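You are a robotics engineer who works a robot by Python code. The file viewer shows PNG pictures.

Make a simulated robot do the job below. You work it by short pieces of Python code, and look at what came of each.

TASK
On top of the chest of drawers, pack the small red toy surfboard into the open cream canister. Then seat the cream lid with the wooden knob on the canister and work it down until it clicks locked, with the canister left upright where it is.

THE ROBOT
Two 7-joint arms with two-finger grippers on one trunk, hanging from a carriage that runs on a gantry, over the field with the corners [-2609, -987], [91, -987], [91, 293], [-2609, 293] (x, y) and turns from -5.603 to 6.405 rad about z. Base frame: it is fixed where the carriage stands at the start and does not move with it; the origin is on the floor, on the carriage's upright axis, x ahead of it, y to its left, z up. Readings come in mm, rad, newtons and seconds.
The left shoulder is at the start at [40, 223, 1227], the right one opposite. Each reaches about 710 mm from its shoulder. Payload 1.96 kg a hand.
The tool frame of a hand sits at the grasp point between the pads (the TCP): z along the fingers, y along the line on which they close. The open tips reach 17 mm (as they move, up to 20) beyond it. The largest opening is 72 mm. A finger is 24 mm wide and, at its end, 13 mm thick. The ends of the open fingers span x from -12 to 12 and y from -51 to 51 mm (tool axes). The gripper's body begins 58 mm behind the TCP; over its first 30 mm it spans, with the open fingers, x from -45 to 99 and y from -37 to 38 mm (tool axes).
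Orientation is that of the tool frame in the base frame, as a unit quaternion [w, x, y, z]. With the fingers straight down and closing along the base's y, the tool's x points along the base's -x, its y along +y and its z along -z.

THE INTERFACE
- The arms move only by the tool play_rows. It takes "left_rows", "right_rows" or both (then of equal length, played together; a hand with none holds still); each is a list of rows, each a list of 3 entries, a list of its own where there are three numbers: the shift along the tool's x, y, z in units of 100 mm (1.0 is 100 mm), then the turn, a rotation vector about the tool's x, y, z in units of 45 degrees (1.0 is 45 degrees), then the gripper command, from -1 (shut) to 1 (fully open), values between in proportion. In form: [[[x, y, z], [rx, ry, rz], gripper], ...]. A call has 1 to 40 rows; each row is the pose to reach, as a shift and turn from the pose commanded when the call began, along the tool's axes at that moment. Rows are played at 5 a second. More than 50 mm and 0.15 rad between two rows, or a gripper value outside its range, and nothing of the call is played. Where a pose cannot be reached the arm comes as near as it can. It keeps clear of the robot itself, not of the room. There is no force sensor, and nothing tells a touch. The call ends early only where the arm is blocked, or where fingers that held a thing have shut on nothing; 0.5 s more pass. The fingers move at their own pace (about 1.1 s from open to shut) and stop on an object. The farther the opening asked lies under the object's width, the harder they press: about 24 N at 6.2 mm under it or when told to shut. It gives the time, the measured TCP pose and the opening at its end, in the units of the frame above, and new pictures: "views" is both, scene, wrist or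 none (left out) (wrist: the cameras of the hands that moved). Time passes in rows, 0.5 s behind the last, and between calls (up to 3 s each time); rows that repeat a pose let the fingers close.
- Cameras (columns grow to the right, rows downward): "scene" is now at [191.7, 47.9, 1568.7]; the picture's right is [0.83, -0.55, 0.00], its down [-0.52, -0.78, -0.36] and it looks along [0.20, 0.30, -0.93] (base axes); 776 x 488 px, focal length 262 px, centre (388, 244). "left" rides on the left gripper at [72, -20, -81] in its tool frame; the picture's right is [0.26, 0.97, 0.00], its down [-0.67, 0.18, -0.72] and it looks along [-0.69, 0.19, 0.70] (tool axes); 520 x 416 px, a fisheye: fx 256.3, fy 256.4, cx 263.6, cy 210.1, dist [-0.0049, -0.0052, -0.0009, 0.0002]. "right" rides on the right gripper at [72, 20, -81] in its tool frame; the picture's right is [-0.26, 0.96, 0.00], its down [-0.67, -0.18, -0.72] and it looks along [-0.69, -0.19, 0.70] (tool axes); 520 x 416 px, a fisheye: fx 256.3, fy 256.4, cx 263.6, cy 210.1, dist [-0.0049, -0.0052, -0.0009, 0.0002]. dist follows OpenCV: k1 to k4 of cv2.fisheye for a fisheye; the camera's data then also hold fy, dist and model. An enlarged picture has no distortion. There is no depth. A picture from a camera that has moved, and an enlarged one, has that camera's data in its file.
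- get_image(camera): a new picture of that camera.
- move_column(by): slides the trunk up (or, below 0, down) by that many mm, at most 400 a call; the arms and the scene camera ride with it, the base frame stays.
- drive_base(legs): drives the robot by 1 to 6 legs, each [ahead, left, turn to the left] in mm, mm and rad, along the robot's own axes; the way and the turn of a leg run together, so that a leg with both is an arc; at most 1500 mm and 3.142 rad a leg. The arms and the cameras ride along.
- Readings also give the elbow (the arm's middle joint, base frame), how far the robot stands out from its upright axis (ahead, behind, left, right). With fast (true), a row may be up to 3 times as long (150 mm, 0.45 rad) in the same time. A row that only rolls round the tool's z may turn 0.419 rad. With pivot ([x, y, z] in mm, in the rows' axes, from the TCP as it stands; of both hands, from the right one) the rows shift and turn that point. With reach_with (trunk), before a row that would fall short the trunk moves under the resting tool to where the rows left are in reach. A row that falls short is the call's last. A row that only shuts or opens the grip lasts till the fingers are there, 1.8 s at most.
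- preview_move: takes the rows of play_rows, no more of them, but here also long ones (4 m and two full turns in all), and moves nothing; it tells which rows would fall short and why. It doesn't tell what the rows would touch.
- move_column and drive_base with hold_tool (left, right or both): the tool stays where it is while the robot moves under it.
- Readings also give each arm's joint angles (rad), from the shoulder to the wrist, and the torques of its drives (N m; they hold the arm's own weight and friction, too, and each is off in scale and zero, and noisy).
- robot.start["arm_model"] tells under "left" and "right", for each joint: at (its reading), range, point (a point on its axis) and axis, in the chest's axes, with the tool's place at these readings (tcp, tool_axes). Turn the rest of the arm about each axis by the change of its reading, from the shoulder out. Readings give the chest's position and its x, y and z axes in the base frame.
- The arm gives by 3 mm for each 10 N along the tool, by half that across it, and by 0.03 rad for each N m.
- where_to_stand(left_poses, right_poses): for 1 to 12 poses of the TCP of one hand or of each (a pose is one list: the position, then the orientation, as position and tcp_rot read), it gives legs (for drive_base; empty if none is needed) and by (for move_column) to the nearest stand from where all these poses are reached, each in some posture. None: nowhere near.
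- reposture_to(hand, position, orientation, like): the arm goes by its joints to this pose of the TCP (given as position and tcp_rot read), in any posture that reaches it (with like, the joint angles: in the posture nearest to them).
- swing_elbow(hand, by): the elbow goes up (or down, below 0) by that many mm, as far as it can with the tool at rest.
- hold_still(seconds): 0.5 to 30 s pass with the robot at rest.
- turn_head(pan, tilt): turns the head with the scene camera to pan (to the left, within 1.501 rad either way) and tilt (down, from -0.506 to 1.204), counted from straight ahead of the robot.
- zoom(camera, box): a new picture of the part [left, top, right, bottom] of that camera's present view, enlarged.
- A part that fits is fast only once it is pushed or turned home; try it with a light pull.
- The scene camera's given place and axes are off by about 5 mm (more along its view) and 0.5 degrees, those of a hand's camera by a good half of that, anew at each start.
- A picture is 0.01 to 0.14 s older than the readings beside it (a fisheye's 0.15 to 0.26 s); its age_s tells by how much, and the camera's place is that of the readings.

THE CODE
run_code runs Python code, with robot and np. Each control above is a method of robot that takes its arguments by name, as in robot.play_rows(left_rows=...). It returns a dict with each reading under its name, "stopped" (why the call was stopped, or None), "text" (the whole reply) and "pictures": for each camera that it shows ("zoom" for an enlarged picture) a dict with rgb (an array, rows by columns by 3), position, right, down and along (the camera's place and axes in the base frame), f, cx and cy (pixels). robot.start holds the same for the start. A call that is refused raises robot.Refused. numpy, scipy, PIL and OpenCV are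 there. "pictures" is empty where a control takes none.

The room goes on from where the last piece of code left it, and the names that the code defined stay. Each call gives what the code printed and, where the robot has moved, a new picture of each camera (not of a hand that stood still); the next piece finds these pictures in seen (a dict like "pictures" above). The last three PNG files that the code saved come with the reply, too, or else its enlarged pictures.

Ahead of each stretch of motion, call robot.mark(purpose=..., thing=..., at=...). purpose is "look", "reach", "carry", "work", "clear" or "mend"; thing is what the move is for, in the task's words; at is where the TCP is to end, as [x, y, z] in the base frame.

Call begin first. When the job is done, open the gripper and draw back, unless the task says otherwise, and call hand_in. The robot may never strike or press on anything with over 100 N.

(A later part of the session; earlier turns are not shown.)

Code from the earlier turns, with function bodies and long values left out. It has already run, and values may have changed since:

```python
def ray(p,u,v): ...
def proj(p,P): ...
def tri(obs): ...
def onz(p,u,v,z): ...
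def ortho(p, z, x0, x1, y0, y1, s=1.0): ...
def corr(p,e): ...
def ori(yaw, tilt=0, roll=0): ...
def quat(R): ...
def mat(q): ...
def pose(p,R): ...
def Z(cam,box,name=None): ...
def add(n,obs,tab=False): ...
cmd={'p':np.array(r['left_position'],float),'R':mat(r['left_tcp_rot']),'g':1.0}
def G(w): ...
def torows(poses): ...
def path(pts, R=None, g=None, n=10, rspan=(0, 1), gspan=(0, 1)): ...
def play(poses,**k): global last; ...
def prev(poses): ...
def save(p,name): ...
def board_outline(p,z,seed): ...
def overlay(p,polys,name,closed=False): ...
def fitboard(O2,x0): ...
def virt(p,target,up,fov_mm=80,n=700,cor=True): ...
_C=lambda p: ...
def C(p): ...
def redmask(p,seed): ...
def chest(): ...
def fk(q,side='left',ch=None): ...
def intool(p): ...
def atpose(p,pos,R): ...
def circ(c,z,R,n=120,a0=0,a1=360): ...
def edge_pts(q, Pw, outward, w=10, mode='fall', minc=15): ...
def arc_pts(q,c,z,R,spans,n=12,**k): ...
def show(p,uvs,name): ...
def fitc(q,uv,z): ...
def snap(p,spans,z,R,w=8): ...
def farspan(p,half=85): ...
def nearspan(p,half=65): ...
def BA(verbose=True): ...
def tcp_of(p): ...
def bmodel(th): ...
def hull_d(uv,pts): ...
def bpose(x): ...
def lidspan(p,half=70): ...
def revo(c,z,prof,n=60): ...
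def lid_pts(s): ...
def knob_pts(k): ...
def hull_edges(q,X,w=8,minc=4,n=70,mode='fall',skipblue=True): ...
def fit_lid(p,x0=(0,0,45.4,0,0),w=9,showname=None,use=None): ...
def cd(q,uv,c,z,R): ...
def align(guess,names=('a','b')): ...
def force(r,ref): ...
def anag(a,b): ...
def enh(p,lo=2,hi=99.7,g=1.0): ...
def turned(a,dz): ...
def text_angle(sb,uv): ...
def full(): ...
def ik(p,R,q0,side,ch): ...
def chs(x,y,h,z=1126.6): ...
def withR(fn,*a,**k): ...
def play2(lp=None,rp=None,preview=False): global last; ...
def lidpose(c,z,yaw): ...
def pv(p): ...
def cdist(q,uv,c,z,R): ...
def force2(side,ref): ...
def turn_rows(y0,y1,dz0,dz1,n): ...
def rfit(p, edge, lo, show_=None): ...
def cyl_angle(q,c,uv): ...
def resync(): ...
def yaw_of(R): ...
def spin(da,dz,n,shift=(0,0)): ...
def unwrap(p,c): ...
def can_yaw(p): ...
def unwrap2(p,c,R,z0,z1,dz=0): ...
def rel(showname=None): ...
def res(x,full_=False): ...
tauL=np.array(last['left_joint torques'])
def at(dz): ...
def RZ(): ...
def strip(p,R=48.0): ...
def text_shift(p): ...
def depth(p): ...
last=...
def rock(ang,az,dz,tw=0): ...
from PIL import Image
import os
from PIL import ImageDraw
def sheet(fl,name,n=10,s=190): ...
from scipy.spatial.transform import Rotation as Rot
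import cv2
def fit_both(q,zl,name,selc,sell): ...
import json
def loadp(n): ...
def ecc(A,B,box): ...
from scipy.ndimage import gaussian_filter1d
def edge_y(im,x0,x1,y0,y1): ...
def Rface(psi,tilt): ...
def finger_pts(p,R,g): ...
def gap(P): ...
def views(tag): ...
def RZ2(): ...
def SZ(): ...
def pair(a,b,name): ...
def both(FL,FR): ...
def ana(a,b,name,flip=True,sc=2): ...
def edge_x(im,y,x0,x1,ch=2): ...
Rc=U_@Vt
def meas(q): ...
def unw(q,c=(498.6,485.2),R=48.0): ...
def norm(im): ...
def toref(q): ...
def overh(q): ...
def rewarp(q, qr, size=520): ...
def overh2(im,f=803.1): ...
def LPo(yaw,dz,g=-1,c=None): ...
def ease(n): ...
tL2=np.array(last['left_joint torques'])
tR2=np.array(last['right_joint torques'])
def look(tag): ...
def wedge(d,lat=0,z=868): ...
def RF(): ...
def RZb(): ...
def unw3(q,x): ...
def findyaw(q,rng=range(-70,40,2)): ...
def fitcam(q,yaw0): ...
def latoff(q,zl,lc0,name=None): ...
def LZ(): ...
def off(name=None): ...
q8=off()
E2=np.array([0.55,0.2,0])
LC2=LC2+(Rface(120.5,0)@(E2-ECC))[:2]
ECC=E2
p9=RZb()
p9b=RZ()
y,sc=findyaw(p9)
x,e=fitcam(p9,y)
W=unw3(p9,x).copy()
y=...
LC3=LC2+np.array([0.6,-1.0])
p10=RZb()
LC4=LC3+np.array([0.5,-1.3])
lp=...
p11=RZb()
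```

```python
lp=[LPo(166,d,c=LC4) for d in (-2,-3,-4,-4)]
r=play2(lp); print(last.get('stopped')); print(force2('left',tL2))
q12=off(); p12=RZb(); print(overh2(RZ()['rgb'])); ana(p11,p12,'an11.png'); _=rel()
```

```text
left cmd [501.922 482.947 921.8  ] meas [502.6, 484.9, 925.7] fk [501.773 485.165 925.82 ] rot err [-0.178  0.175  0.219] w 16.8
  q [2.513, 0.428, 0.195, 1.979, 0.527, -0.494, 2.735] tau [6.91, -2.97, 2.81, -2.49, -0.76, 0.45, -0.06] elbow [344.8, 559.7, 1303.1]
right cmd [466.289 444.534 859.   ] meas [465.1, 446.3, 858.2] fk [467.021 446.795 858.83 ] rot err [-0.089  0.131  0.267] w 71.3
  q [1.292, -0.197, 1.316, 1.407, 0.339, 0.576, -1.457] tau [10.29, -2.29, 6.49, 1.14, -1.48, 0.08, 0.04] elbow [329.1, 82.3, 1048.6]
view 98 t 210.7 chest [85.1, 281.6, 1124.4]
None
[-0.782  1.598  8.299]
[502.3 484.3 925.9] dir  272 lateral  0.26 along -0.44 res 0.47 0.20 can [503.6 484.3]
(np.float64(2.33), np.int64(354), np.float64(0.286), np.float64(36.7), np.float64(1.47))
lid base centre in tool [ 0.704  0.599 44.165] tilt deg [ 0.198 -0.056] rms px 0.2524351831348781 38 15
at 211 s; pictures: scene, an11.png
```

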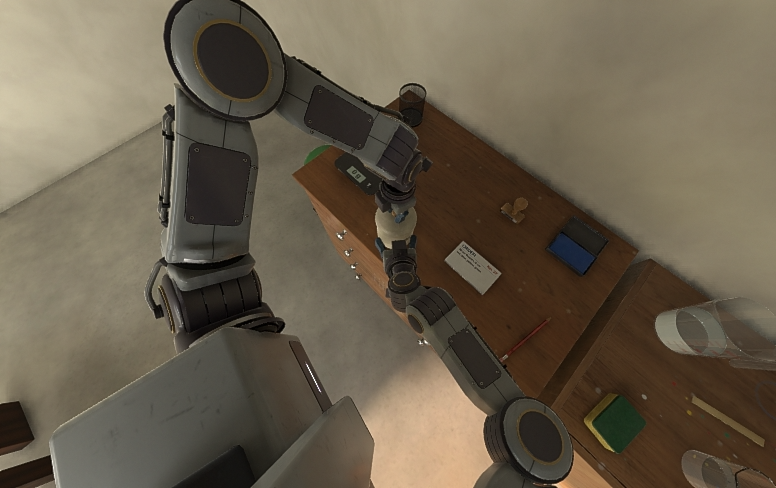

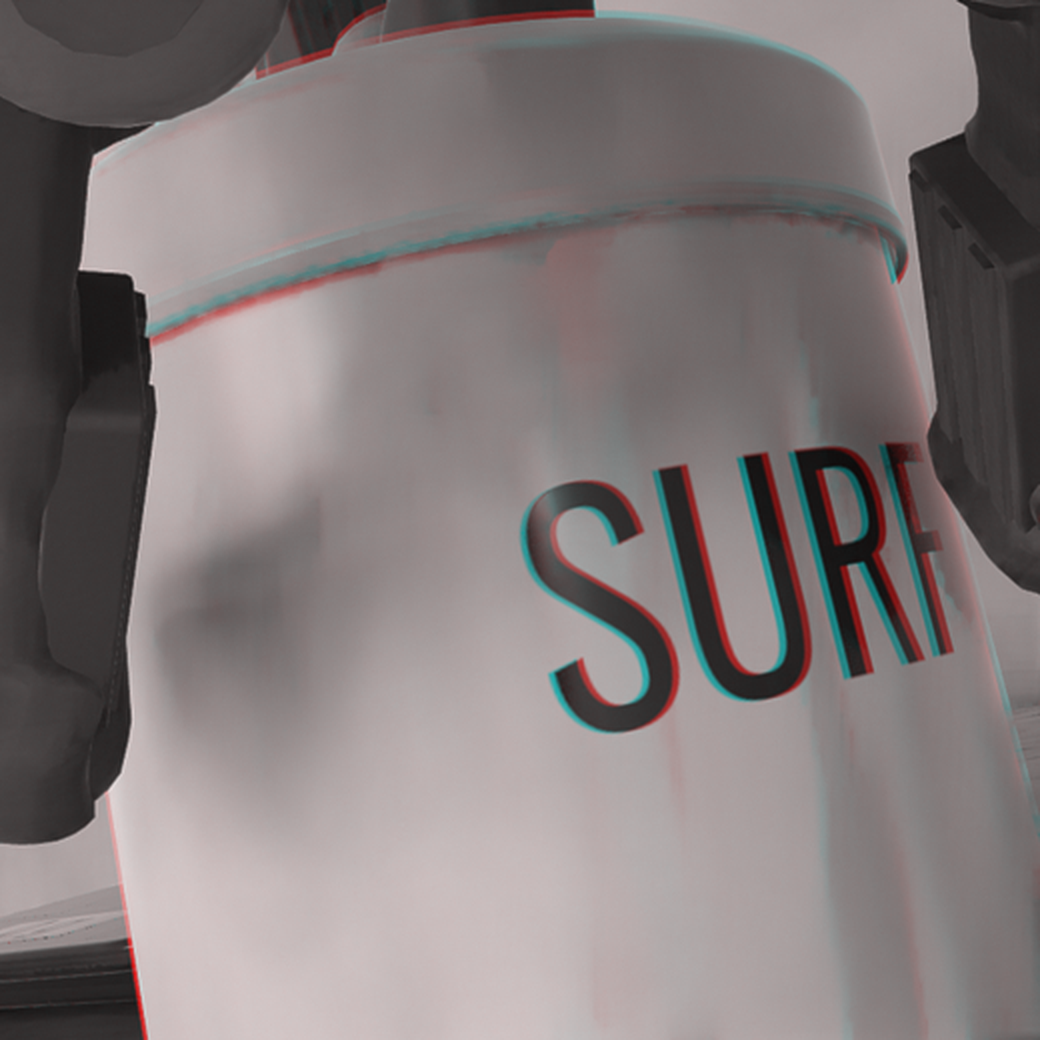

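```python
LC=np.array([502.2,484.0]); ECC=np.array([0.65,0.4,0]); TLT=Rot.from_rotvec([0.002,0,0]).as_matrix(); can=LC+np.array([0.5,0.8])
rp=[wedge(53,0,862),wedge(51,0,866),wedge(48.5,0,868),wedge(46),wedge(43.5),wedge(41.8),wedge(40.8),wedge(40.8)]
lp=[LPo(166,d) for d in (-4,-3.5,-3,-3,-3,-2.5,-2,-1.5)]
n=7
lp+=[LPo(166-36*a,-1.5) for a in ease(n)]+[LPo(130,-1.5)]; rp+=[rp[-1]]*(n+1)
robot.mark(purpose='work',thing='cream lid with the wooden knob',at=[float(x) for x in lp[-1][0]])
r=play2(lp,rp); print(last.get('stopped'))
def state(tag,ref=None):
    print('F',force2('left',tL2 if ref is None else ref),force2('right',tR2))
    q=RZb(); y,sc=findyaw(q); x,e=fitcam(q,y); print('can yaw',y,round(sc,2),x.round(2),round(e,3))
    W=unw3(q,x).copy()
    for yy in range(0,480,40): W[yy,::6]=(255,0,0)
    I=Image.new('RGB',(520+W.shape[1],520)); I.paste(Image.fromarray(q['rgb'][::-1,::-1]),(0,0)); I.paste(Image.fromarray(W),(520,0)); I.save(f'st_{tag}.png')
    off(); return q,rel()[2]
p13,lx=state('a')
```

```text
left cmd [502.089 484.755 924.3  ] meas [503.5, 485.6, 925.0] fk [503.487 484.255 926.282] rot err [-0.171 -0.121  0.97 ] w 16.8
  q [2.529, 0.368, 0.119, 1.979, 0.422, -0.506, 2.147] tau [8.11, -3.43, 2.83, -1.01, -0.61, -0.84, -0.35] elbow [343.5, 548.0, 1307.7]
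right cmd [475.974 452.745 868.   ] meas [475.9, 449.8, 867.6] fk [474.595 449.95  867.18 ] rot err [-0.109  0.068 -0.171] w 72.0
  q [1.309, -0.227, 1.34, 1.36, 0.372, 0.553, -1.44] tau [11.02, -3.87, 7.17, 0.81, -2.01, -0.29, -0.07] elbow [329.1, 90.6, 1053.5]
view 99 t 214.1 chest [84.3, 278.8, 1124.2]
None
F [6.4   0.727 0.285] [-5.056 -7.739  2.081]
can yaw -22 0.64 [  1.87   4.12   0.35 -20.57] 0.273
[504.5 485.  925.1] dir  237 lateral  0.19 along -0.28 res 0.65 0.20 can [505.7 483.9]
lid base centre in tool [ 0.628  0.579 44.222] tilt deg [ 0.143 -0.522] rms px 0.17748825187132589 39 15
at 214 s; pictures: scene, right, left, st_a.png
```

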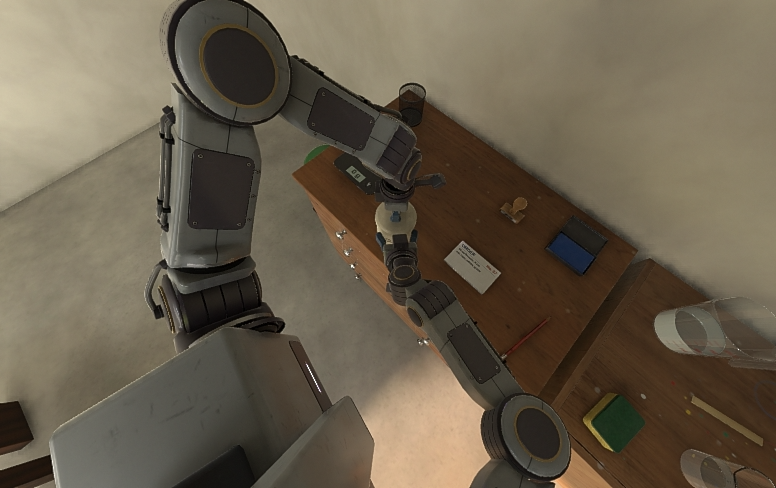

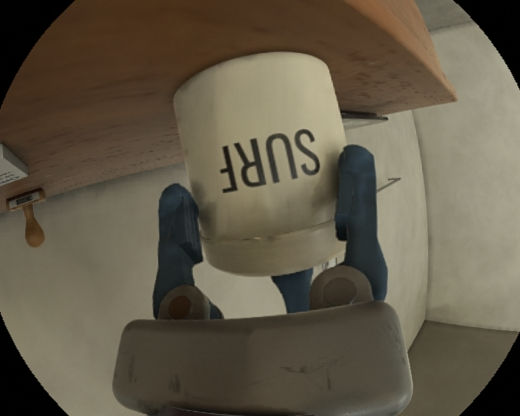

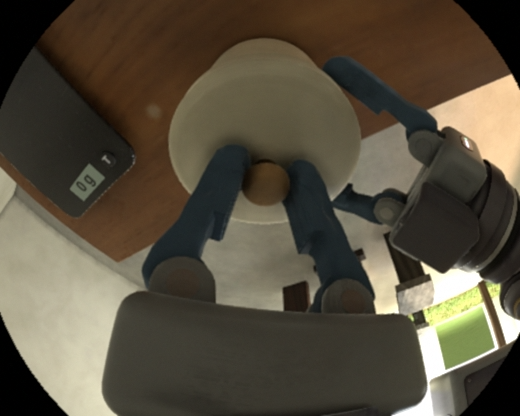

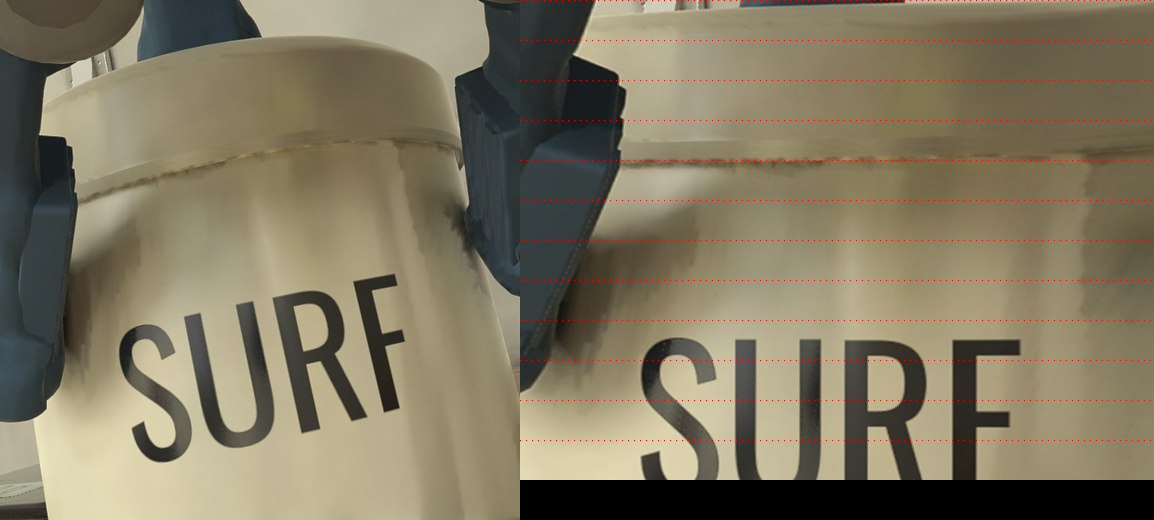

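```python
rp=[wedge(43),wedge(47),wedge(51,0,866),wedge(54,0,862),wedge(55,0,859)]
LC=np.array([502.2,484.0])
lp=[LPo(130,d) for d in (-2,-2.5,-3,-3)]
LCb=np.array([501.2,484.2])
lp+=[LPo(130+31*a,-3,c=LC+(LCb-LC)*a) for a in ease(6)]
lp+=[LPo(161,d,c=LCb+[0.5,-0.3]) for d in (-1,2,6,11,14.5,15.5,15.5)]
rp+=[rp[-1]]*(len(lp)-len(rp))
robot.mark(purpose='mend',thing='cream lid with the wooden knob',at=[float(x) for x in lp[-1][0]])
r=play2(lp,rp); print(last.get('stopped'))
can=np.array([501.5,485.0])
p14,lx=state('b')
```

```text
left cmd [501.216 484.49  941.3  ] meas [500.6, 485.0, 940.4] fk [500.182 483.752 940.635] rot err [-0.24  -0.057 -0.   ] w 16.8
  q [2.564, 0.424, 0.188, 1.988, 0.536, -0.529, 2.639] tau [10.16, -3.79, 3.22, -3.34, 0.07, -0.1, -0.02] elbow [335.8, 560.7, 1310.8]
right cmd [466.847 441.868 859.   ] meas [467.0, 441.0, 858.1] fk [465.604 441.186 858.368] rot err [0.025 0.126 0.358] w 71.4
  q [1.283, -0.182, 1.325, 1.419, 0.339, 0.579, -1.471] tau [10.6, -2.32, 6.47, 1.38, -1.45, 0.07, 0.01] elbow [330.1, 80.3, 1047.2]
view 100 t 217.8 chest [83.8, 279.2, 1124.5]
None
F [ 2.294 -0.677 -3.903] [-0.335 -0.007  0.028]
can yaw 4 0.87 [0.56 0.99 0.04 5.02] 0.32
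[501.2 484.  939.6] dir  267 lateral -0.23 along  0.11 res 0.63 0.23 can [503.2 483.3]
lid base centre in tool [ 0.977  0.588 44.01 ] tilt deg [ 0.154 -0.113] rms px 0.2203969861827062 36 15
at 218 s; pictures: scene, right, left, st_b.png
```

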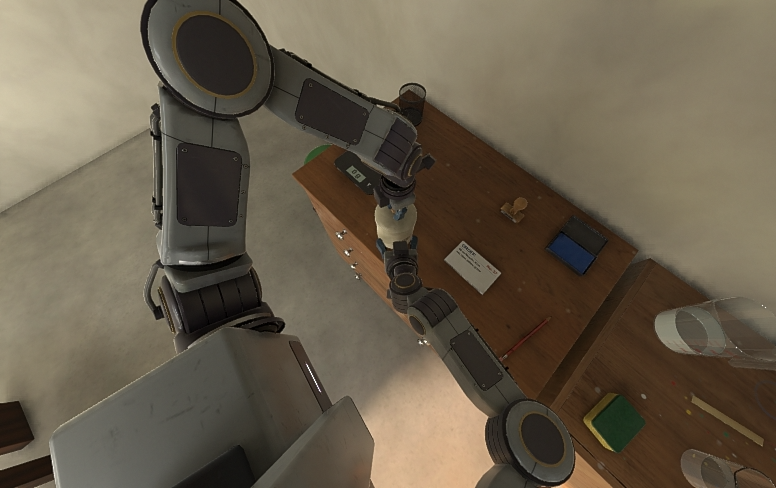

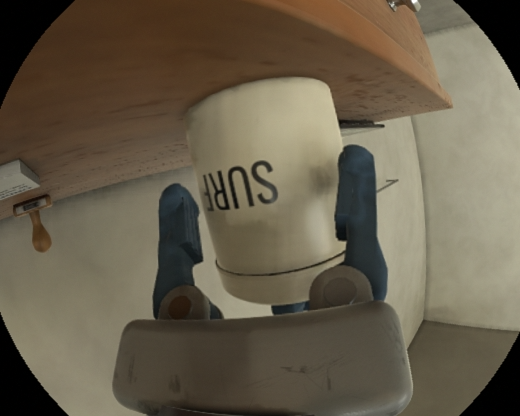

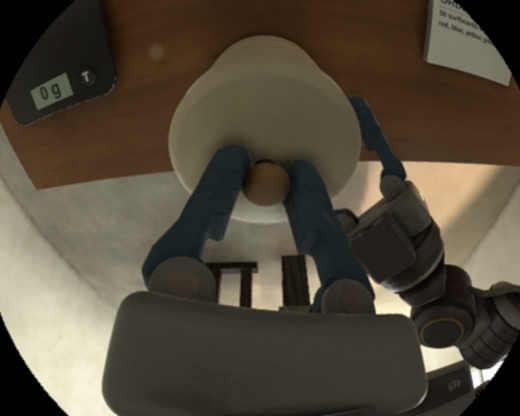

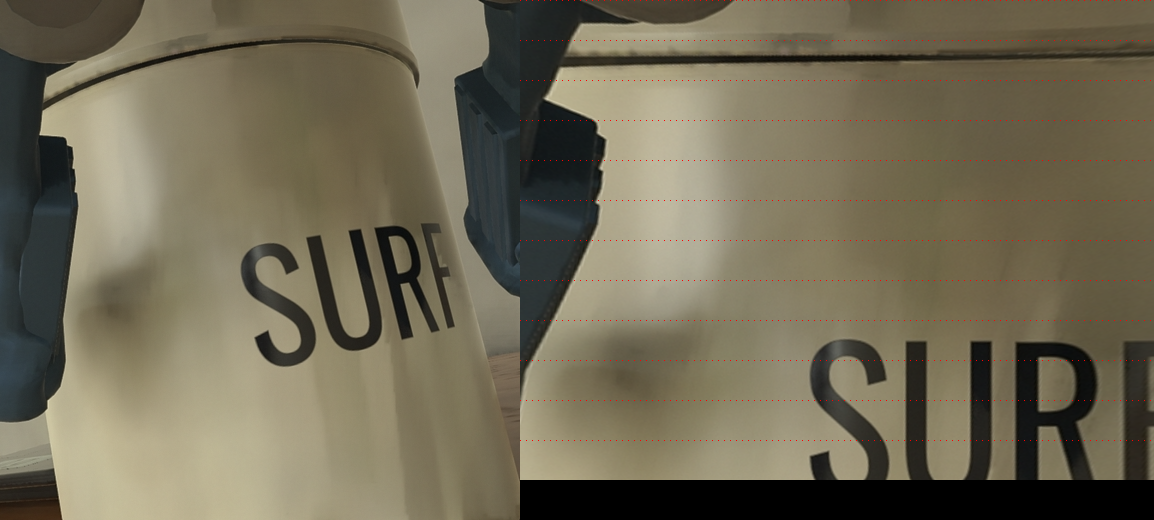

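```python
def avgzoom(cam,box,n=3):
    qs=[robot.zoom(camera=cam,box=box)['pictures']['zoom'] for _ in range(n)]
    q=dict(qs[0]); q['rgb']=np.mean([a['rgb'].astype(np.float32) for a in qs],0); return q
def hp(im,s1=0.8,s2=8,gain=25):
    g=im.astype(np.float32).mean(2)+1; a=cv2.GaussianBlur(g,(0,0),s1)/cv2.GaussianBlur(g,(0,0),s2)-1
    return np.clip(128+a*gain*255,0,255).astype(np.uint8)
k1=avgzoom('left',[235,155,297,217]); l1=avgzoom('left',[180,20,350,130])
W=np.concatenate([np.concatenate([hp(k1['rgb'],1.2,12,10),hp(loadp(260)['rgb'],1.2,12,10),hp(loadp(268)['rgb'],1.2,12,10)],1),
                  np.concatenate([hp(l1['rgb'],1,10,25),hp(q12['rgb'],1,10,25),hp(q8['rgb'],1,10,25)],1)],0)
Image.fromarray(W).save('tex1.png')
W=Image.new('RGB',(388*5,244*3))
for i,n in enumerate((247,252,257,266,275,282,287,291,296,302,311,316,321,326,330)):
    im=Image.open(f'pics/{n}_zoom.png').convert('RGB').resize((388,244),Image.LANCZOS); ImageDraw.Draw(im).text((2,2),str(n),fill=(255,255,0)); W.paste(im,((i%5)*388,(i//5)*244))
W.save('old_turns.png')
```

```text
at 218 s; pictures: tex1.png, old_turns.png
```

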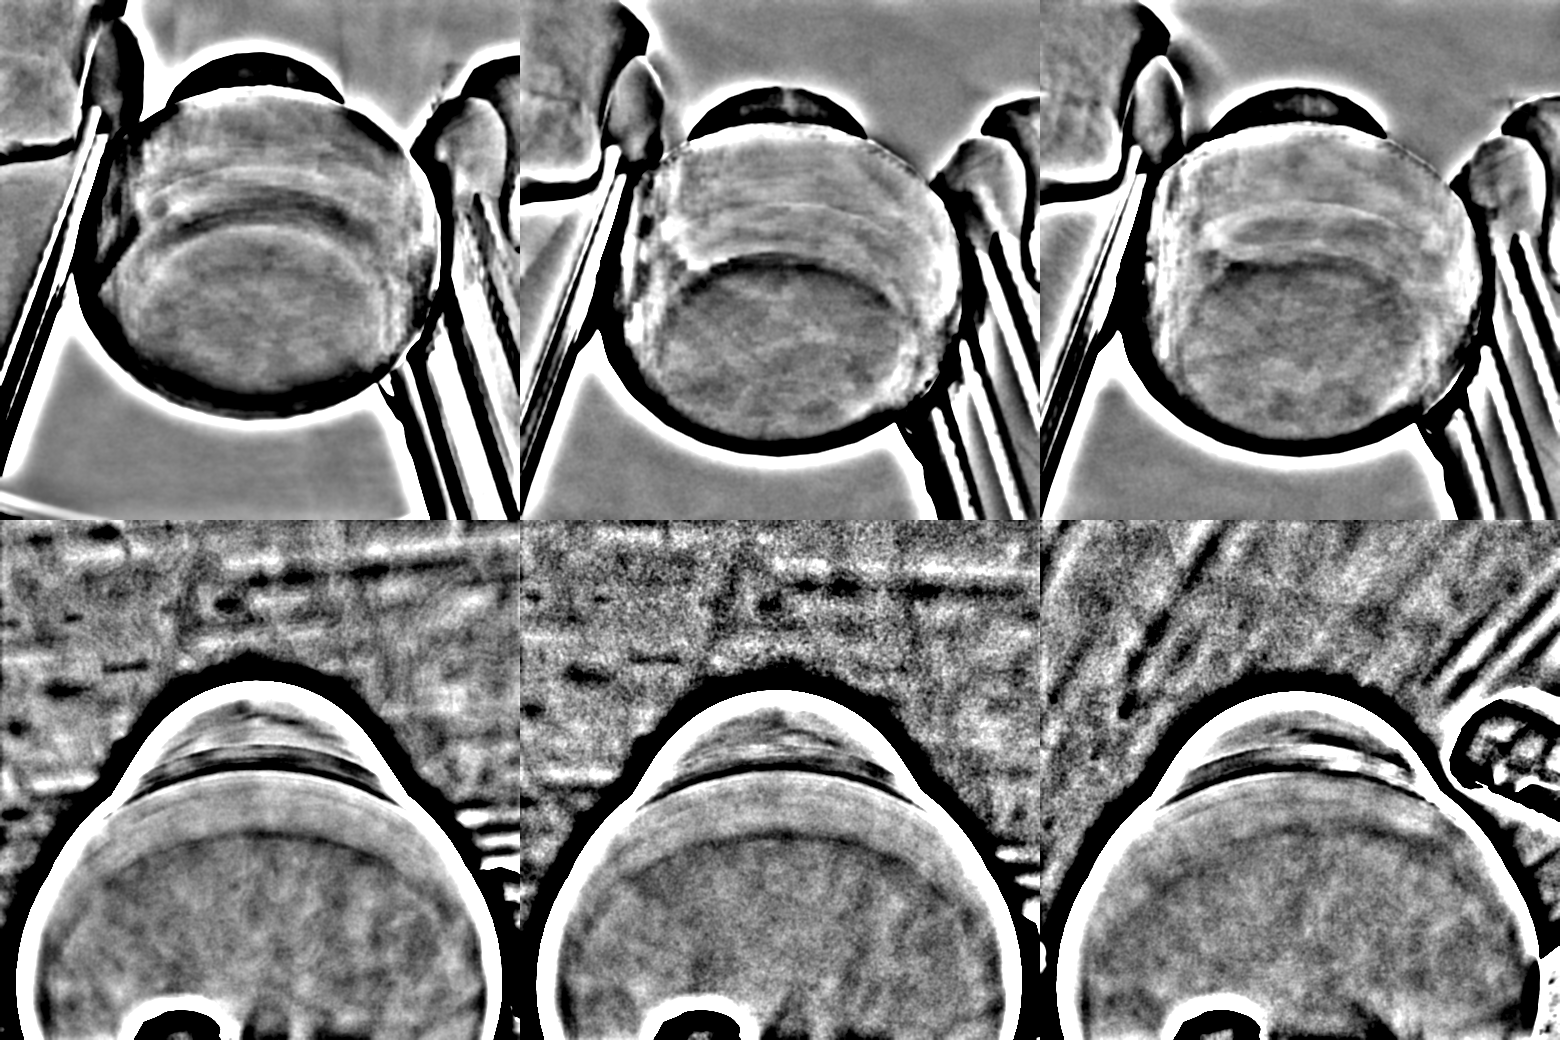

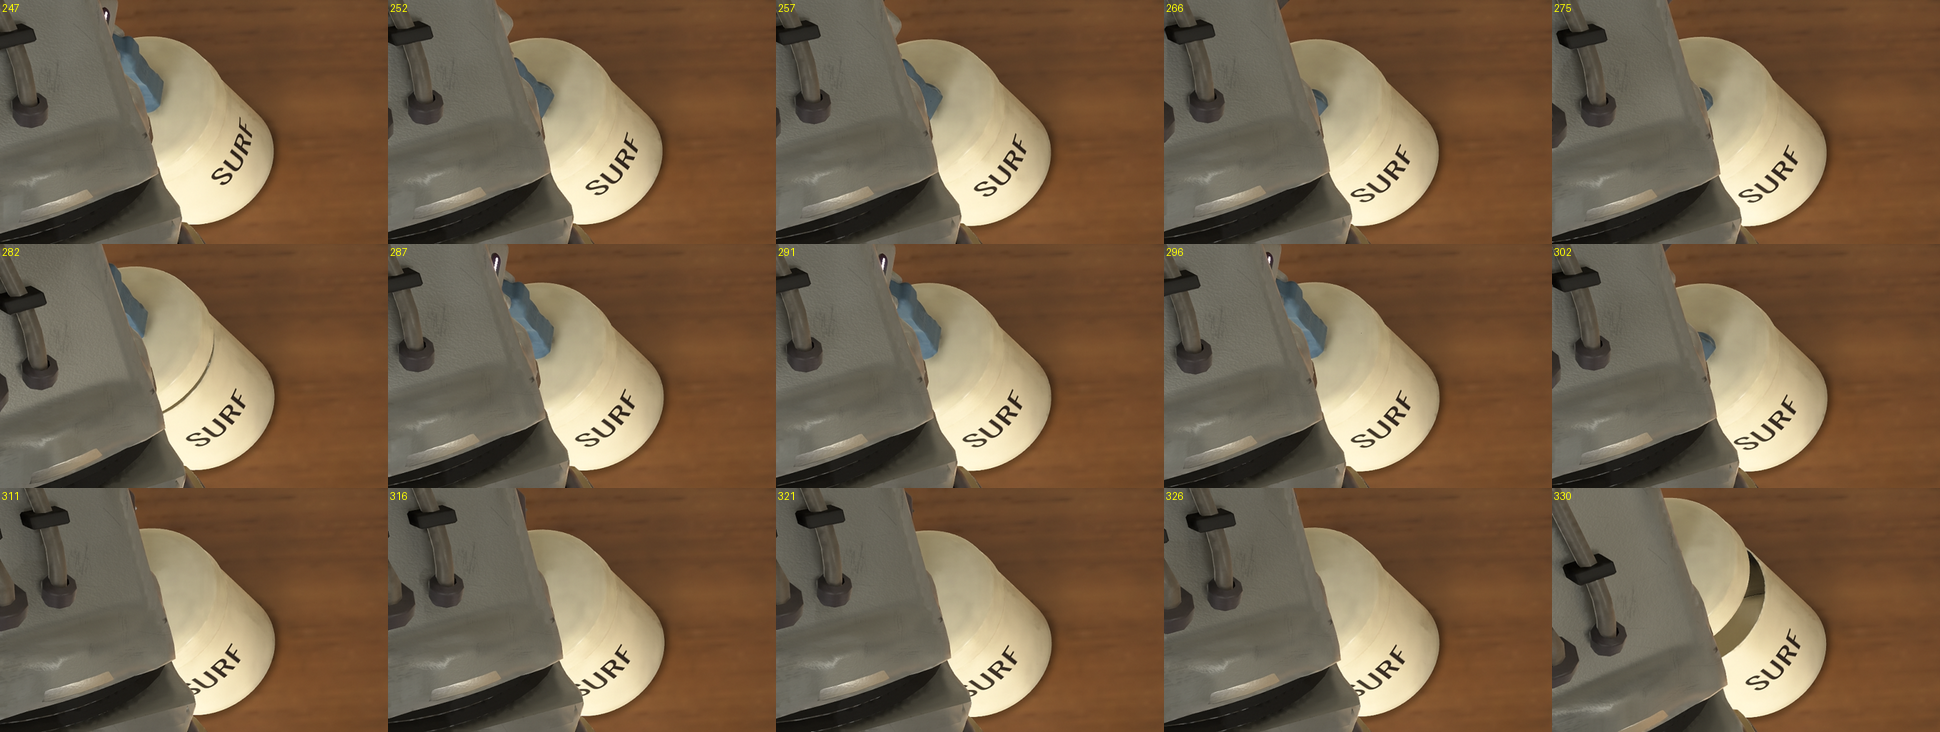

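```python
def polar(q,lx):
    # camera in the tool frame (nominal mount); lid base centre lx in the tool frame
    qq=dict(q); qq['position']=np.array([72,-20,-81.]); qq['right'],qq['down'],qq['along']=Rc.T
    rr=np.arange(20,39,0.25); aa=np.radians(np.arange(-80,62,0.5))
    Rr,A=np.meshgrid(rr,aa,indexing='ij'); h=25.3-2.8*(Rr/40)**2
    P=np.stack([lx[0]+Rr*np.cos(A),lx[1]+Rr*np.sin(A),lx[2]-h],-1).reshape(-1,3)
    uv=proj(qq,P).reshape(len(rr),len(aa),2).astype(np.float32)
    g=np.log(q['rgb'].astype(np.float32).mean(2)+1); U=cv2.remap(cv2.GaussianBlur(g,(0,0),1.5),uv[...,0],uv[...,1],cv2.INTER_LINEAR,borderMode=cv2.BORDER_REPLICATE)
    U=U-cv2.GaussianBlur(U,(0,0),9); U=U-cv2.GaussianBlur(U,(0,0),9); U-=U.mean(1,keepdims=True)
    return np.clip(U,-0.006,0.006)
def shift(A,B):
    sc=[]; ks=range(-120,121)
    for k in ks:
        a=A[8:-4,max(0,-k)+20:A.shape[1]-max(0,k)-20]; b=B[8:-4,max(0,k)+20:A.shape[1]-max(0,-k)-20]
        sc.append(np.corrcoef(a.ravel(),b.ravel())[0,1])
    j=int(np.argmax(sc)); return ks[j]*0.5,round(sc[j],2)
prevU=None; Us=[]
for f in sorted(os.listdir('pics'),key=lambda s:int(s.split('_')[0])):
    n=int(f.split('_')[0])
    if f.endswith('zoom.json') and n>=200:
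        d=json.load(open('pics/'+f))
        if abs(d['f']-597.9)<0.2:
            q=loadp(n); Rw=np.array([d['right'],d['down'],d['along']]).T@Rc.T
            lx_=(-0.8,0.4,44.5) if n<500 else ((-0.4,0.6,44.4) if n<550 else (0.7,0.6,44.1))
            U=polar(q,lx_); Us.append(U)
            if prevU is not None: print(n,'hand',round(float(np.degrees(np.arctan2(-Rw[1,0],-Rw[0,0]))),1),'lid in hand (CW +)',*shift(prevU,U))
            prevU=U
Image.fromarray(np.clip(128+np.concatenate(Us[-14:],0)*20000,0,255).astype(np.uint8)).resize((284*2,76*14)).save('pol1.png')
```

```text
206 hand -0.1 lid in hand (CW +) 0.0 0.8
211 hand -0.0 lid in hand (CW +) 0.0 0.91
216 hand -0.2 lid in hand (CW +) 0.0 0.87
221 hand -0.1 lid in hand (CW +) 0.5 0.84
227 hand -0.1 lid in hand (CW +) 0.0 0.82
232 hand -0.2 lid in hand (CW +) 0.0 0.86
236 hand -0.2 lid in hand (CW +) 0.0 0.93
241 hand -0.1 lid in hand (CW +) 0.5 0.85
246 hand -0.0 lid in hand (CW +) 0.0 0.92
251 hand -20.0 lid in hand (CW +) 0.0 0.71
256 hand -20.1 lid in hand (CW +) 0.0 0.88
265 hand -33.5 lid in hand (CW +) -0.5 0.68
274 hand -34.1 lid in hand (CW +) 0.0 0.88
281 hand -0.1 lid in hand (CW +) 0.0 0.69
286 hand -0.1 lid in hand (CW +) 0.0 0.77
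290 hand -0.1 lid in hand (CW +) 0.0 0.93
295 hand -0.0 lid in hand (CW +) 0.0 0.91
301 hand -30.1 lid in hand (CW +) 0.0 0.74
310 hand -80.1 lid in hand (CW +) 0.0 0.76
315 hand -80.0 lid in hand (CW +) 0.0 0.92
320 hand -79.9 lid in hand (CW +) 0.0 0.93
325 hand -80.0 lid in hand (CW +) 0.0 0.92
341 hand 139.9 lid in hand (CW +) 0.5 0.7
375 hand -48.6 lid in hand (CW +) -2.0 0.5
379 hand -78.9 lid in hand (CW +) -0.5 0.52
386 hand -178.7 lid in hand (CW +) -1.0 0.6
389 hand -178.7 lid in hand (CW +) 0.0 0.94
405 hand 151.4 lid in hand (CW +) -29.0 0.42
410 hand 41.1 lid in hand (CW +) -0.5 0.59
416 hand -68.8 lid in hand (CW +) -0.5 0.28
422 hand -173.7 lid in hand (CW +) 0.0 0.59
428 hand -173.9 lid in hand (CW +) 0.0 0.92
436 hand -14.0 lid in hand (CW +) 0.0 0.32
460 hand -13.9 lid in hand (CW +) 1.0 0.64
472 hand -13.9 lid in hand (CW +) 0.0 0.85
482 hand -13.9 lid in hand (CW +) -0.5 0.8
513 hand -13.9 lid in hand (CW +) 1.0 0.48
517 hand -13.8 lid in hand (CW +) -1.0 0.57
524 hand -13.8 lid in hand (CW +) 0.0 0.85
538 hand 175.1 lid in hand (CW +) 0.0 0.5
562 hand 120.9 lid in hand (CW +) -8.5 0.57
565 hand 120.7 lid in hand (CW +) 0.0 0.86
570 hand 120.8 lid in hand (CW +) 0.0 0.88
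574 hand 120.8 lid in hand (CW +) 0.0 0.92
577 hand 165.9 lid in hand (CW +) 0.0 0.69
581 hand 165.9 lid in hand (CW +) 0.0 0.92
584 hand 166.4 lid in hand (CW +) 0.0 0.86
589 hand 166.4 lid in hand (CW +) 0.0 0.88
594 hand 166.4 lid in hand (CW +) 0.0 0.89
598 hand 166.4 lid in hand (CW +) 0.0 0.91
602 hand 131.1 lid in hand (CW +) -1.5 0.67
604 hand 131.1 lid in hand (CW +) 0.0 0.92
608 hand 161.2 lid in hand (CW +) 0.0 0.64
610 hand 161.2 lid in hand (CW +) 0.0 0.92
615 hand 161.2 lid in hand (CW +) 0.0 0.92
616 hand 161.2 lid in hand (CW +) 0.0 0.92
617 hand 161.2 lid in hand (CW +) 0.0 0.93
at 218 s; pictures: pol1.png
```

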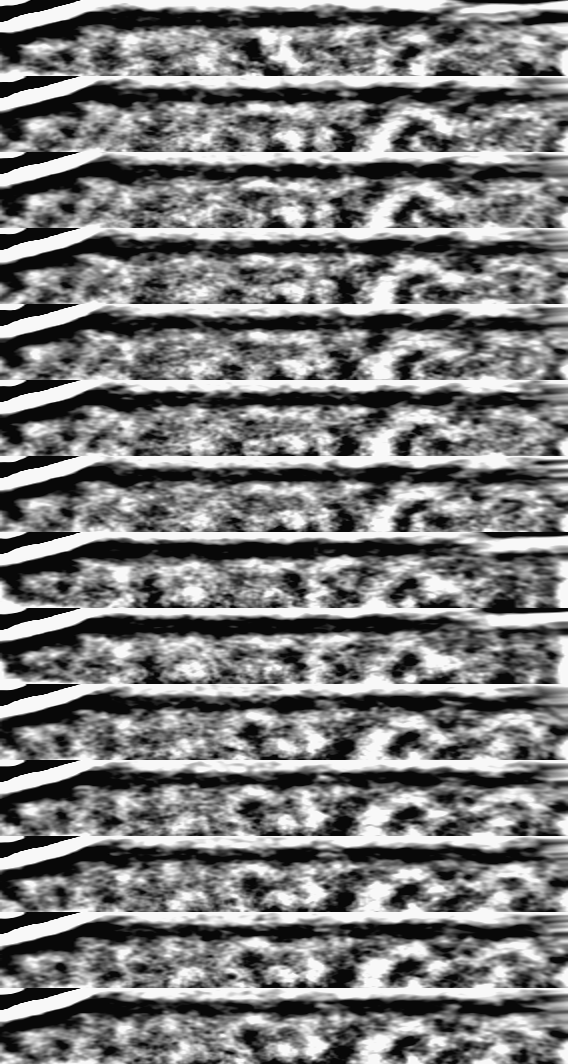

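```python
ECC=np.array([0.9,0.45,0]); LC=(cmd['p']+Rface(161,0)@ECC)[:2]+np.array([0.1,-0.1]); print(LC)
robot.mark(purpose='work',thing='cream lid with the wooden knob',at=[float(x) for x in LPo(-9,15.8)[0]])
r=play2([LPo(161-170*a,15.8) for a in ease(10)]); print(last.get('stopped'))
p15,lx=state('c',tauL)
```

```text
[502.02  483.671]
left cmd [502.839 483.086 941.6  ] meas [503.7, 482.5, 940.1] fk [502.458 482.432 941.504] rot err [-0.106  0.115  0.282] w 16.8
  q [2.571, 0.07, -0.168, 1.991, -0.042, -0.578, -0.115] tau [9.82, -2.42, 0.04, -4.02, -0.08, -0.12, -0.14] elbow [329.4, 480.3, 1328.7]
right cmd [466.847 441.868 859.   ] meas [467.0, 441.1, 858.0] fk [465.371 441.207 858.056] rot err [0.025 0.126 0.358] w 71.4
  q [1.283, -0.182, 1.323, 1.419, 0.337, 0.578, -1.473] tau [10.67, -2.15, 6.42, 1.3, -1.45, 0.05, 0.04] elbow [330.1, 80.3, 1047.2]
view 101 t 220.4 chest [83.8, 279.2, 1124.6]
None
F [-0.27   0.753 -1.278] [-0.393  0.325 -0.019]
can yaw 4 0.87 [0.52 1.09 0.06 5.05] 0.32
[504.1 484.3 940.5] dir   98 lateral -1.19 along -0.14 res 0.50 0.20 can [502.  485.6]
lid base centre in tool [ 0.816  0.577 44.093] tilt deg [-0.036 -0.409] rms px 0.18971601847322006 48 12
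at 220 s; pictures: scene, left, st_c.png
```

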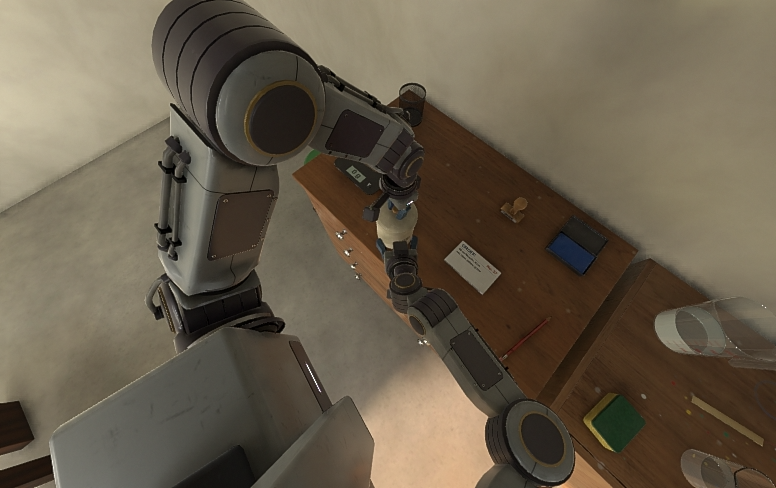

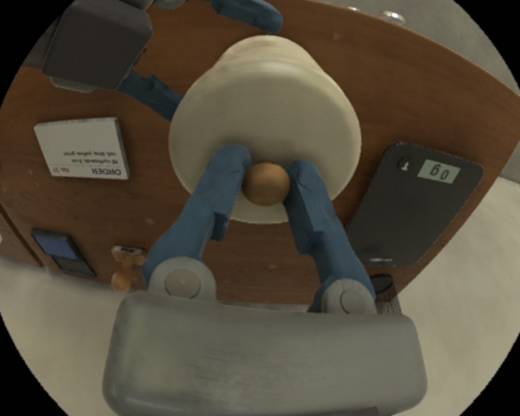

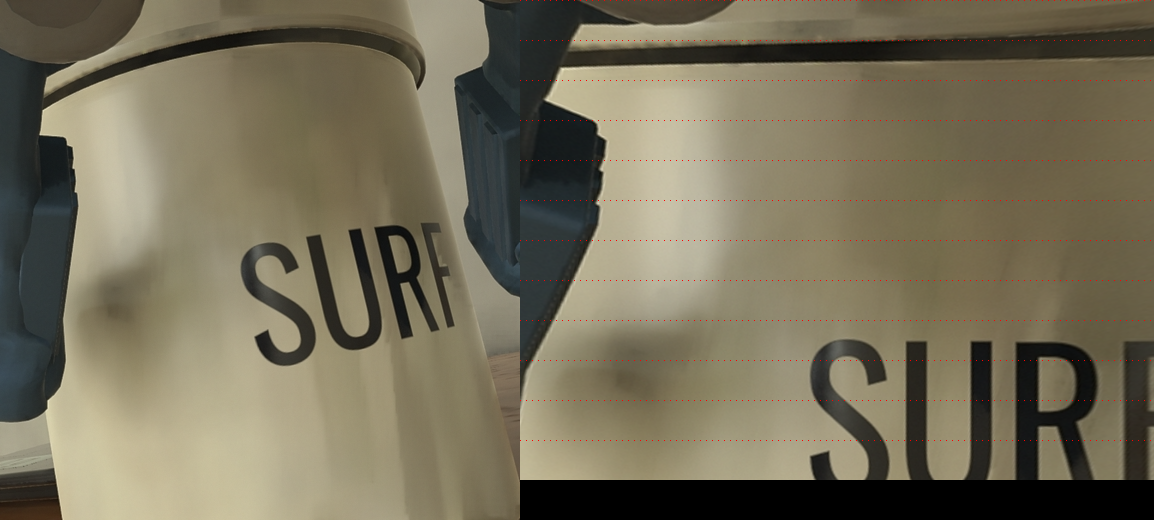

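```python
LCa=LC+np.array([-0.1,1.0]); LCe=LC+np.array([0,0.5])
robot.mark(purpose='work',thing='cream lid with the wooden knob',at=[float(x) for x in LPo(-179,15,c=LCe)[0]])
r=play2([LPo(-9-170*a,15.0,c=LCa+(LCe-LCa)*a) for a in ease(10)]); print(last.get('stopped'))
p16,lx=state('d',tauL); tL5=np.array(last['left_joint torques'])
pr=robot.zoom(camera='right',box=[195,215,305,315])['pictures']['zoom']
Image.fromarray(pr['rgb'][::-1,::-1]).resize((1040,1040),Image.LANCZOS).save('rz4.png')
```

```text
left cmd [501.112 484.606 940.8  ] meas [500.1, 485.0, 939.0] fk [499.971 483.908 938.997] rot err [ 0.    -0.001  0.26 ] w 16.8
  q [2.442, -0.253, -0.529, 1.983, -0.599, -0.517, -2.889] tau [10.22, -0.76, -2.97, -3.3, -0.06, -0.03, -0.11] elbow [333.9, 403.1, 1306.3]
right cmd [466.847 441.868 859.   ] meas [467.0, 441.1, 857.9] fk [465.371 441.207 858.056] rot err [0.025 0.126 0.358] w 71.4
  q [1.283, -0.182, 1.323, 1.419, 0.337, 0.578, -1.473] tau [10.71, -2.25, 6.37, 1.44, -1.44, 0.07, 0.04] elbow [330.1, 80.3, 1047.2]
view 102 t 222.9 chest [83.8, 279.2, 1124.6]
None
F [ 1.464 -5.096 -3.873] [ 0.052  0.619 -0.297]
can yaw 4 0.87 [0.59 1.1  0.05 5.02] 0.32
[501.8 483.3 938.1] dir  287 lateral -0.65 along  0.36 res 0.58 0.29 can [504.4 483. ]
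lid base centre in tool [ 0.713  0.585 44.195] tilt deg [ 0.11  -0.413] rms px 0.20078058065635673 43 15
at 223 s; pictures: scene, left, st_d.png, rz4.png
```

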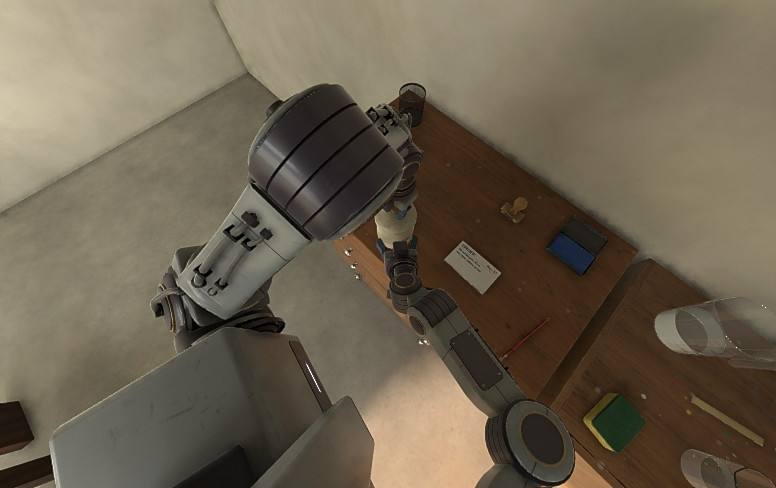

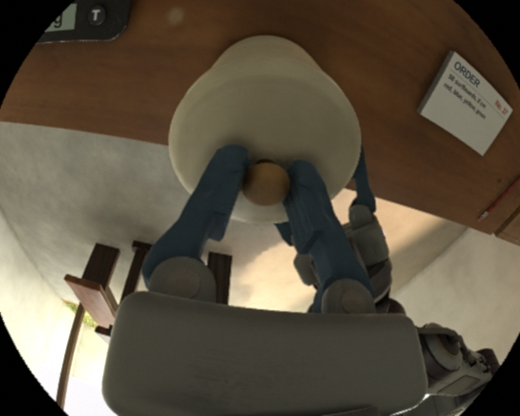

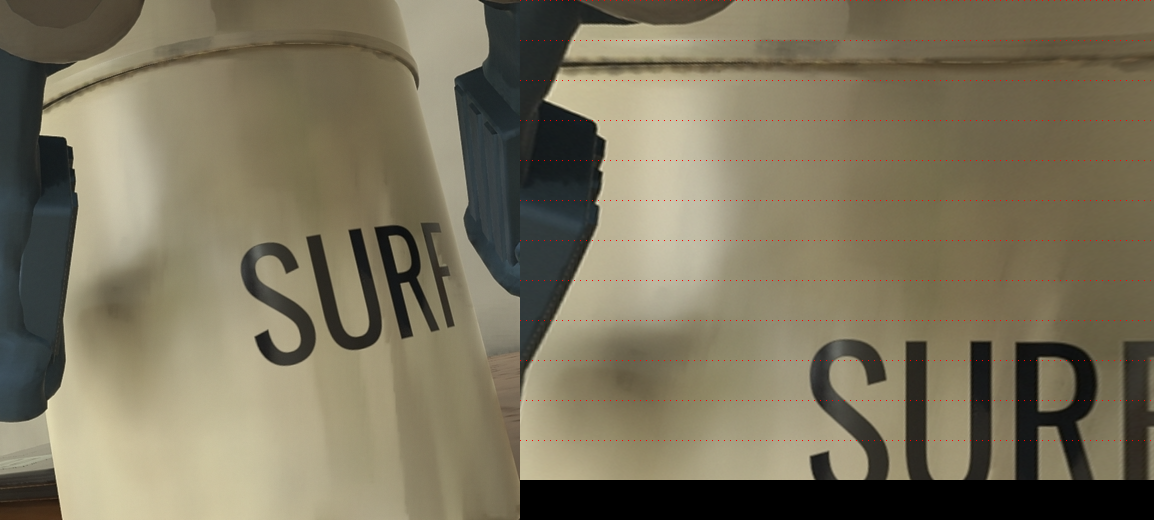

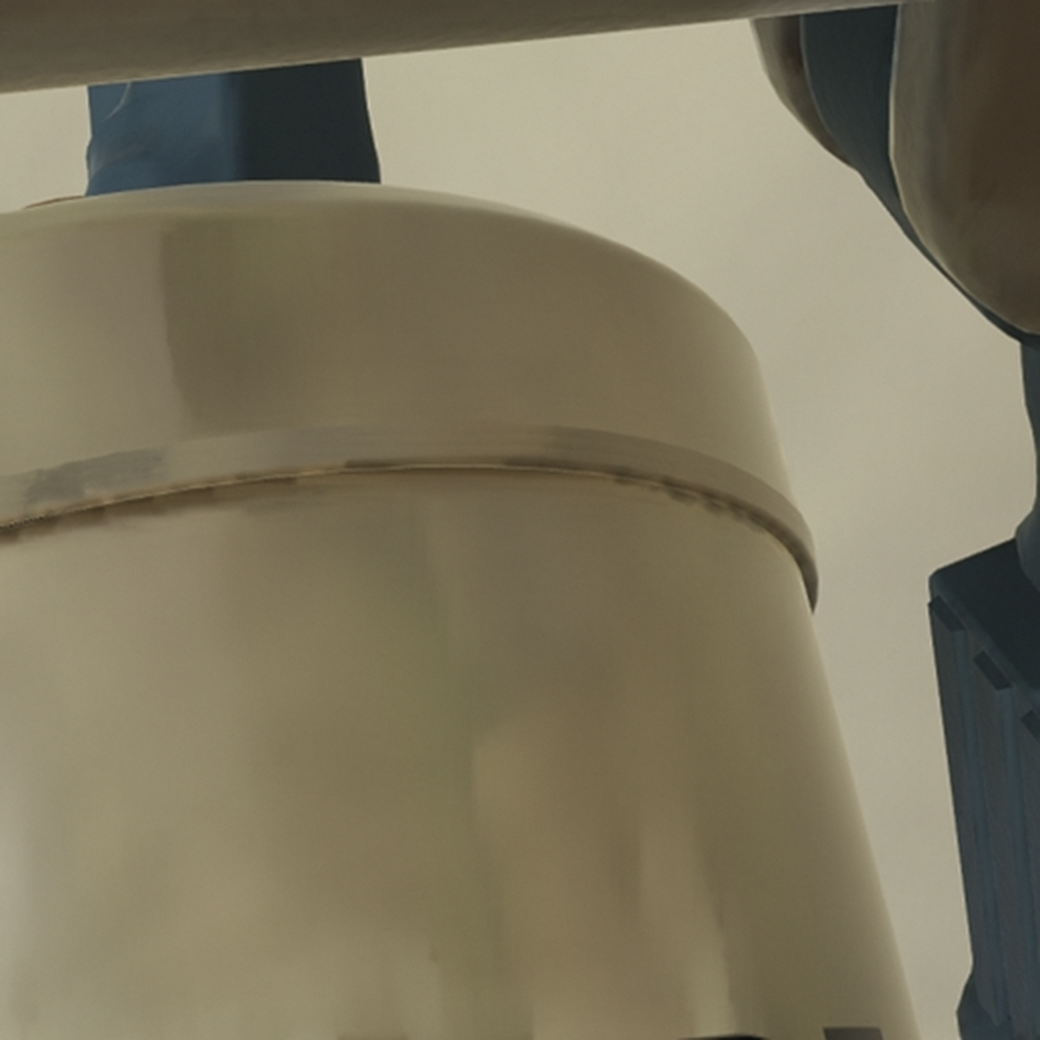

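```python
def LCy(y): return np.array([np.interp(y,[-179,-9,161],[502.2,501.8,501.9]),np.interp(y,[-179,-9,161],[483.55,484.7,483.6])])
def LQ(y,d,g=-1): return LPo(y,d+np.interp(y,[-179,-9,161],[1.3,0.6,0.3]),g,c=LCy(y))
LOG=[]
def measure(y):
    q=RZb(); yy,sc=findyaw(q); x,e=fitcam(q,yy); U=unw3(q,x)
    g=U.astype(float)[...,2]; top=[edge_y(U,a,a+30,2,45) for a in (470,540)]
    d=cv2.cvtColor(U,cv2.COLOR_RGB2GRAY).astype(float)[140:200,120:400].mean(1); ln=140+int(np.argmin(gaussian_filter1d(d,1)-gaussian_filter1d(d,8)))
    LOG.append((y,x,q,U)); print('>> hand',y,'can',x.round(2),'top',np.round(top,1),'line',ln,'z',last['left_position'][2],'tau1',last['left_joint torques'][0]); return x[3]
import io,contextlib
def quiet(*a):
    with contextlib.redirect_stdout(io.StringIO()): return play2(*a)
robot.mark(purpose='work',thing='cream lid with the wooden knob',at=[float(x) for x in LQ(-163,0)[0]])
quiet([LQ(-179,13.2),LQ(-179,11),LQ(-171,9),LQ(-163,6),LQ(-163,1.5),LQ(-163,-4),LQ(-163,-8)])
cy=measure(-163); yprev=-163
for y in (-146,-129,-112,-95):
    if last.get('stopped'): print(last['stopped']); break
    m=(y+yprev)/2
    quiet([LQ(yprev,-2),LQ(yprev,2.5),LQ(m,8),LQ(y,8),LQ(y,1.5),LQ(y,-8)])
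    c2=measure(y); yprev=y
    if abs(c2-cy)>9: print('canister followed'); break
    cy=c2
W=np.concatenate([l[3][:260,230:600] for l in LOG],1).copy()
for yy in range(0,260,40): W[yy,::6]=(255,0,0)
Image.fromarray(W).save('peck1.png')
```

```text
>> hand -163 can [ 0.66 -0.2  -0.61  4.99] top [18.5 22.4] line 169 z 925.9 tau1 4.79
>> hand -146 can [ 0.62 -0.58 -0.66  5.07] top [18.9 23.1] line 169 z 925.9 tau1 4.44
>> hand -129 can [ 0.7  -0.55 -0.67  5.26] top [18.7 22.7] line 169 z 926.7 tau1 3.83
>> hand -112 can [ 0.21 -0.95 -0.7   5.64] top [18.3 23. ] line 168 z 926.7 tau1 3.84
>> hand -95 can [ 0.13 -0.69 -0.55  5.93] top [19.2 23.8] line 169 z 926.7 tau1 3.28
Traceback (most recent call last):
  File "code168", line 22, in <module>
    W=np.concatenate([l[3][:260,230:600] for l in LOG],1).copy()
                      ~^^^
IndexError: tuple index out of range
at 231 s; pictures: scene, left, 636_zoom.png, 638_zoom.png, 640_zoom.png
```

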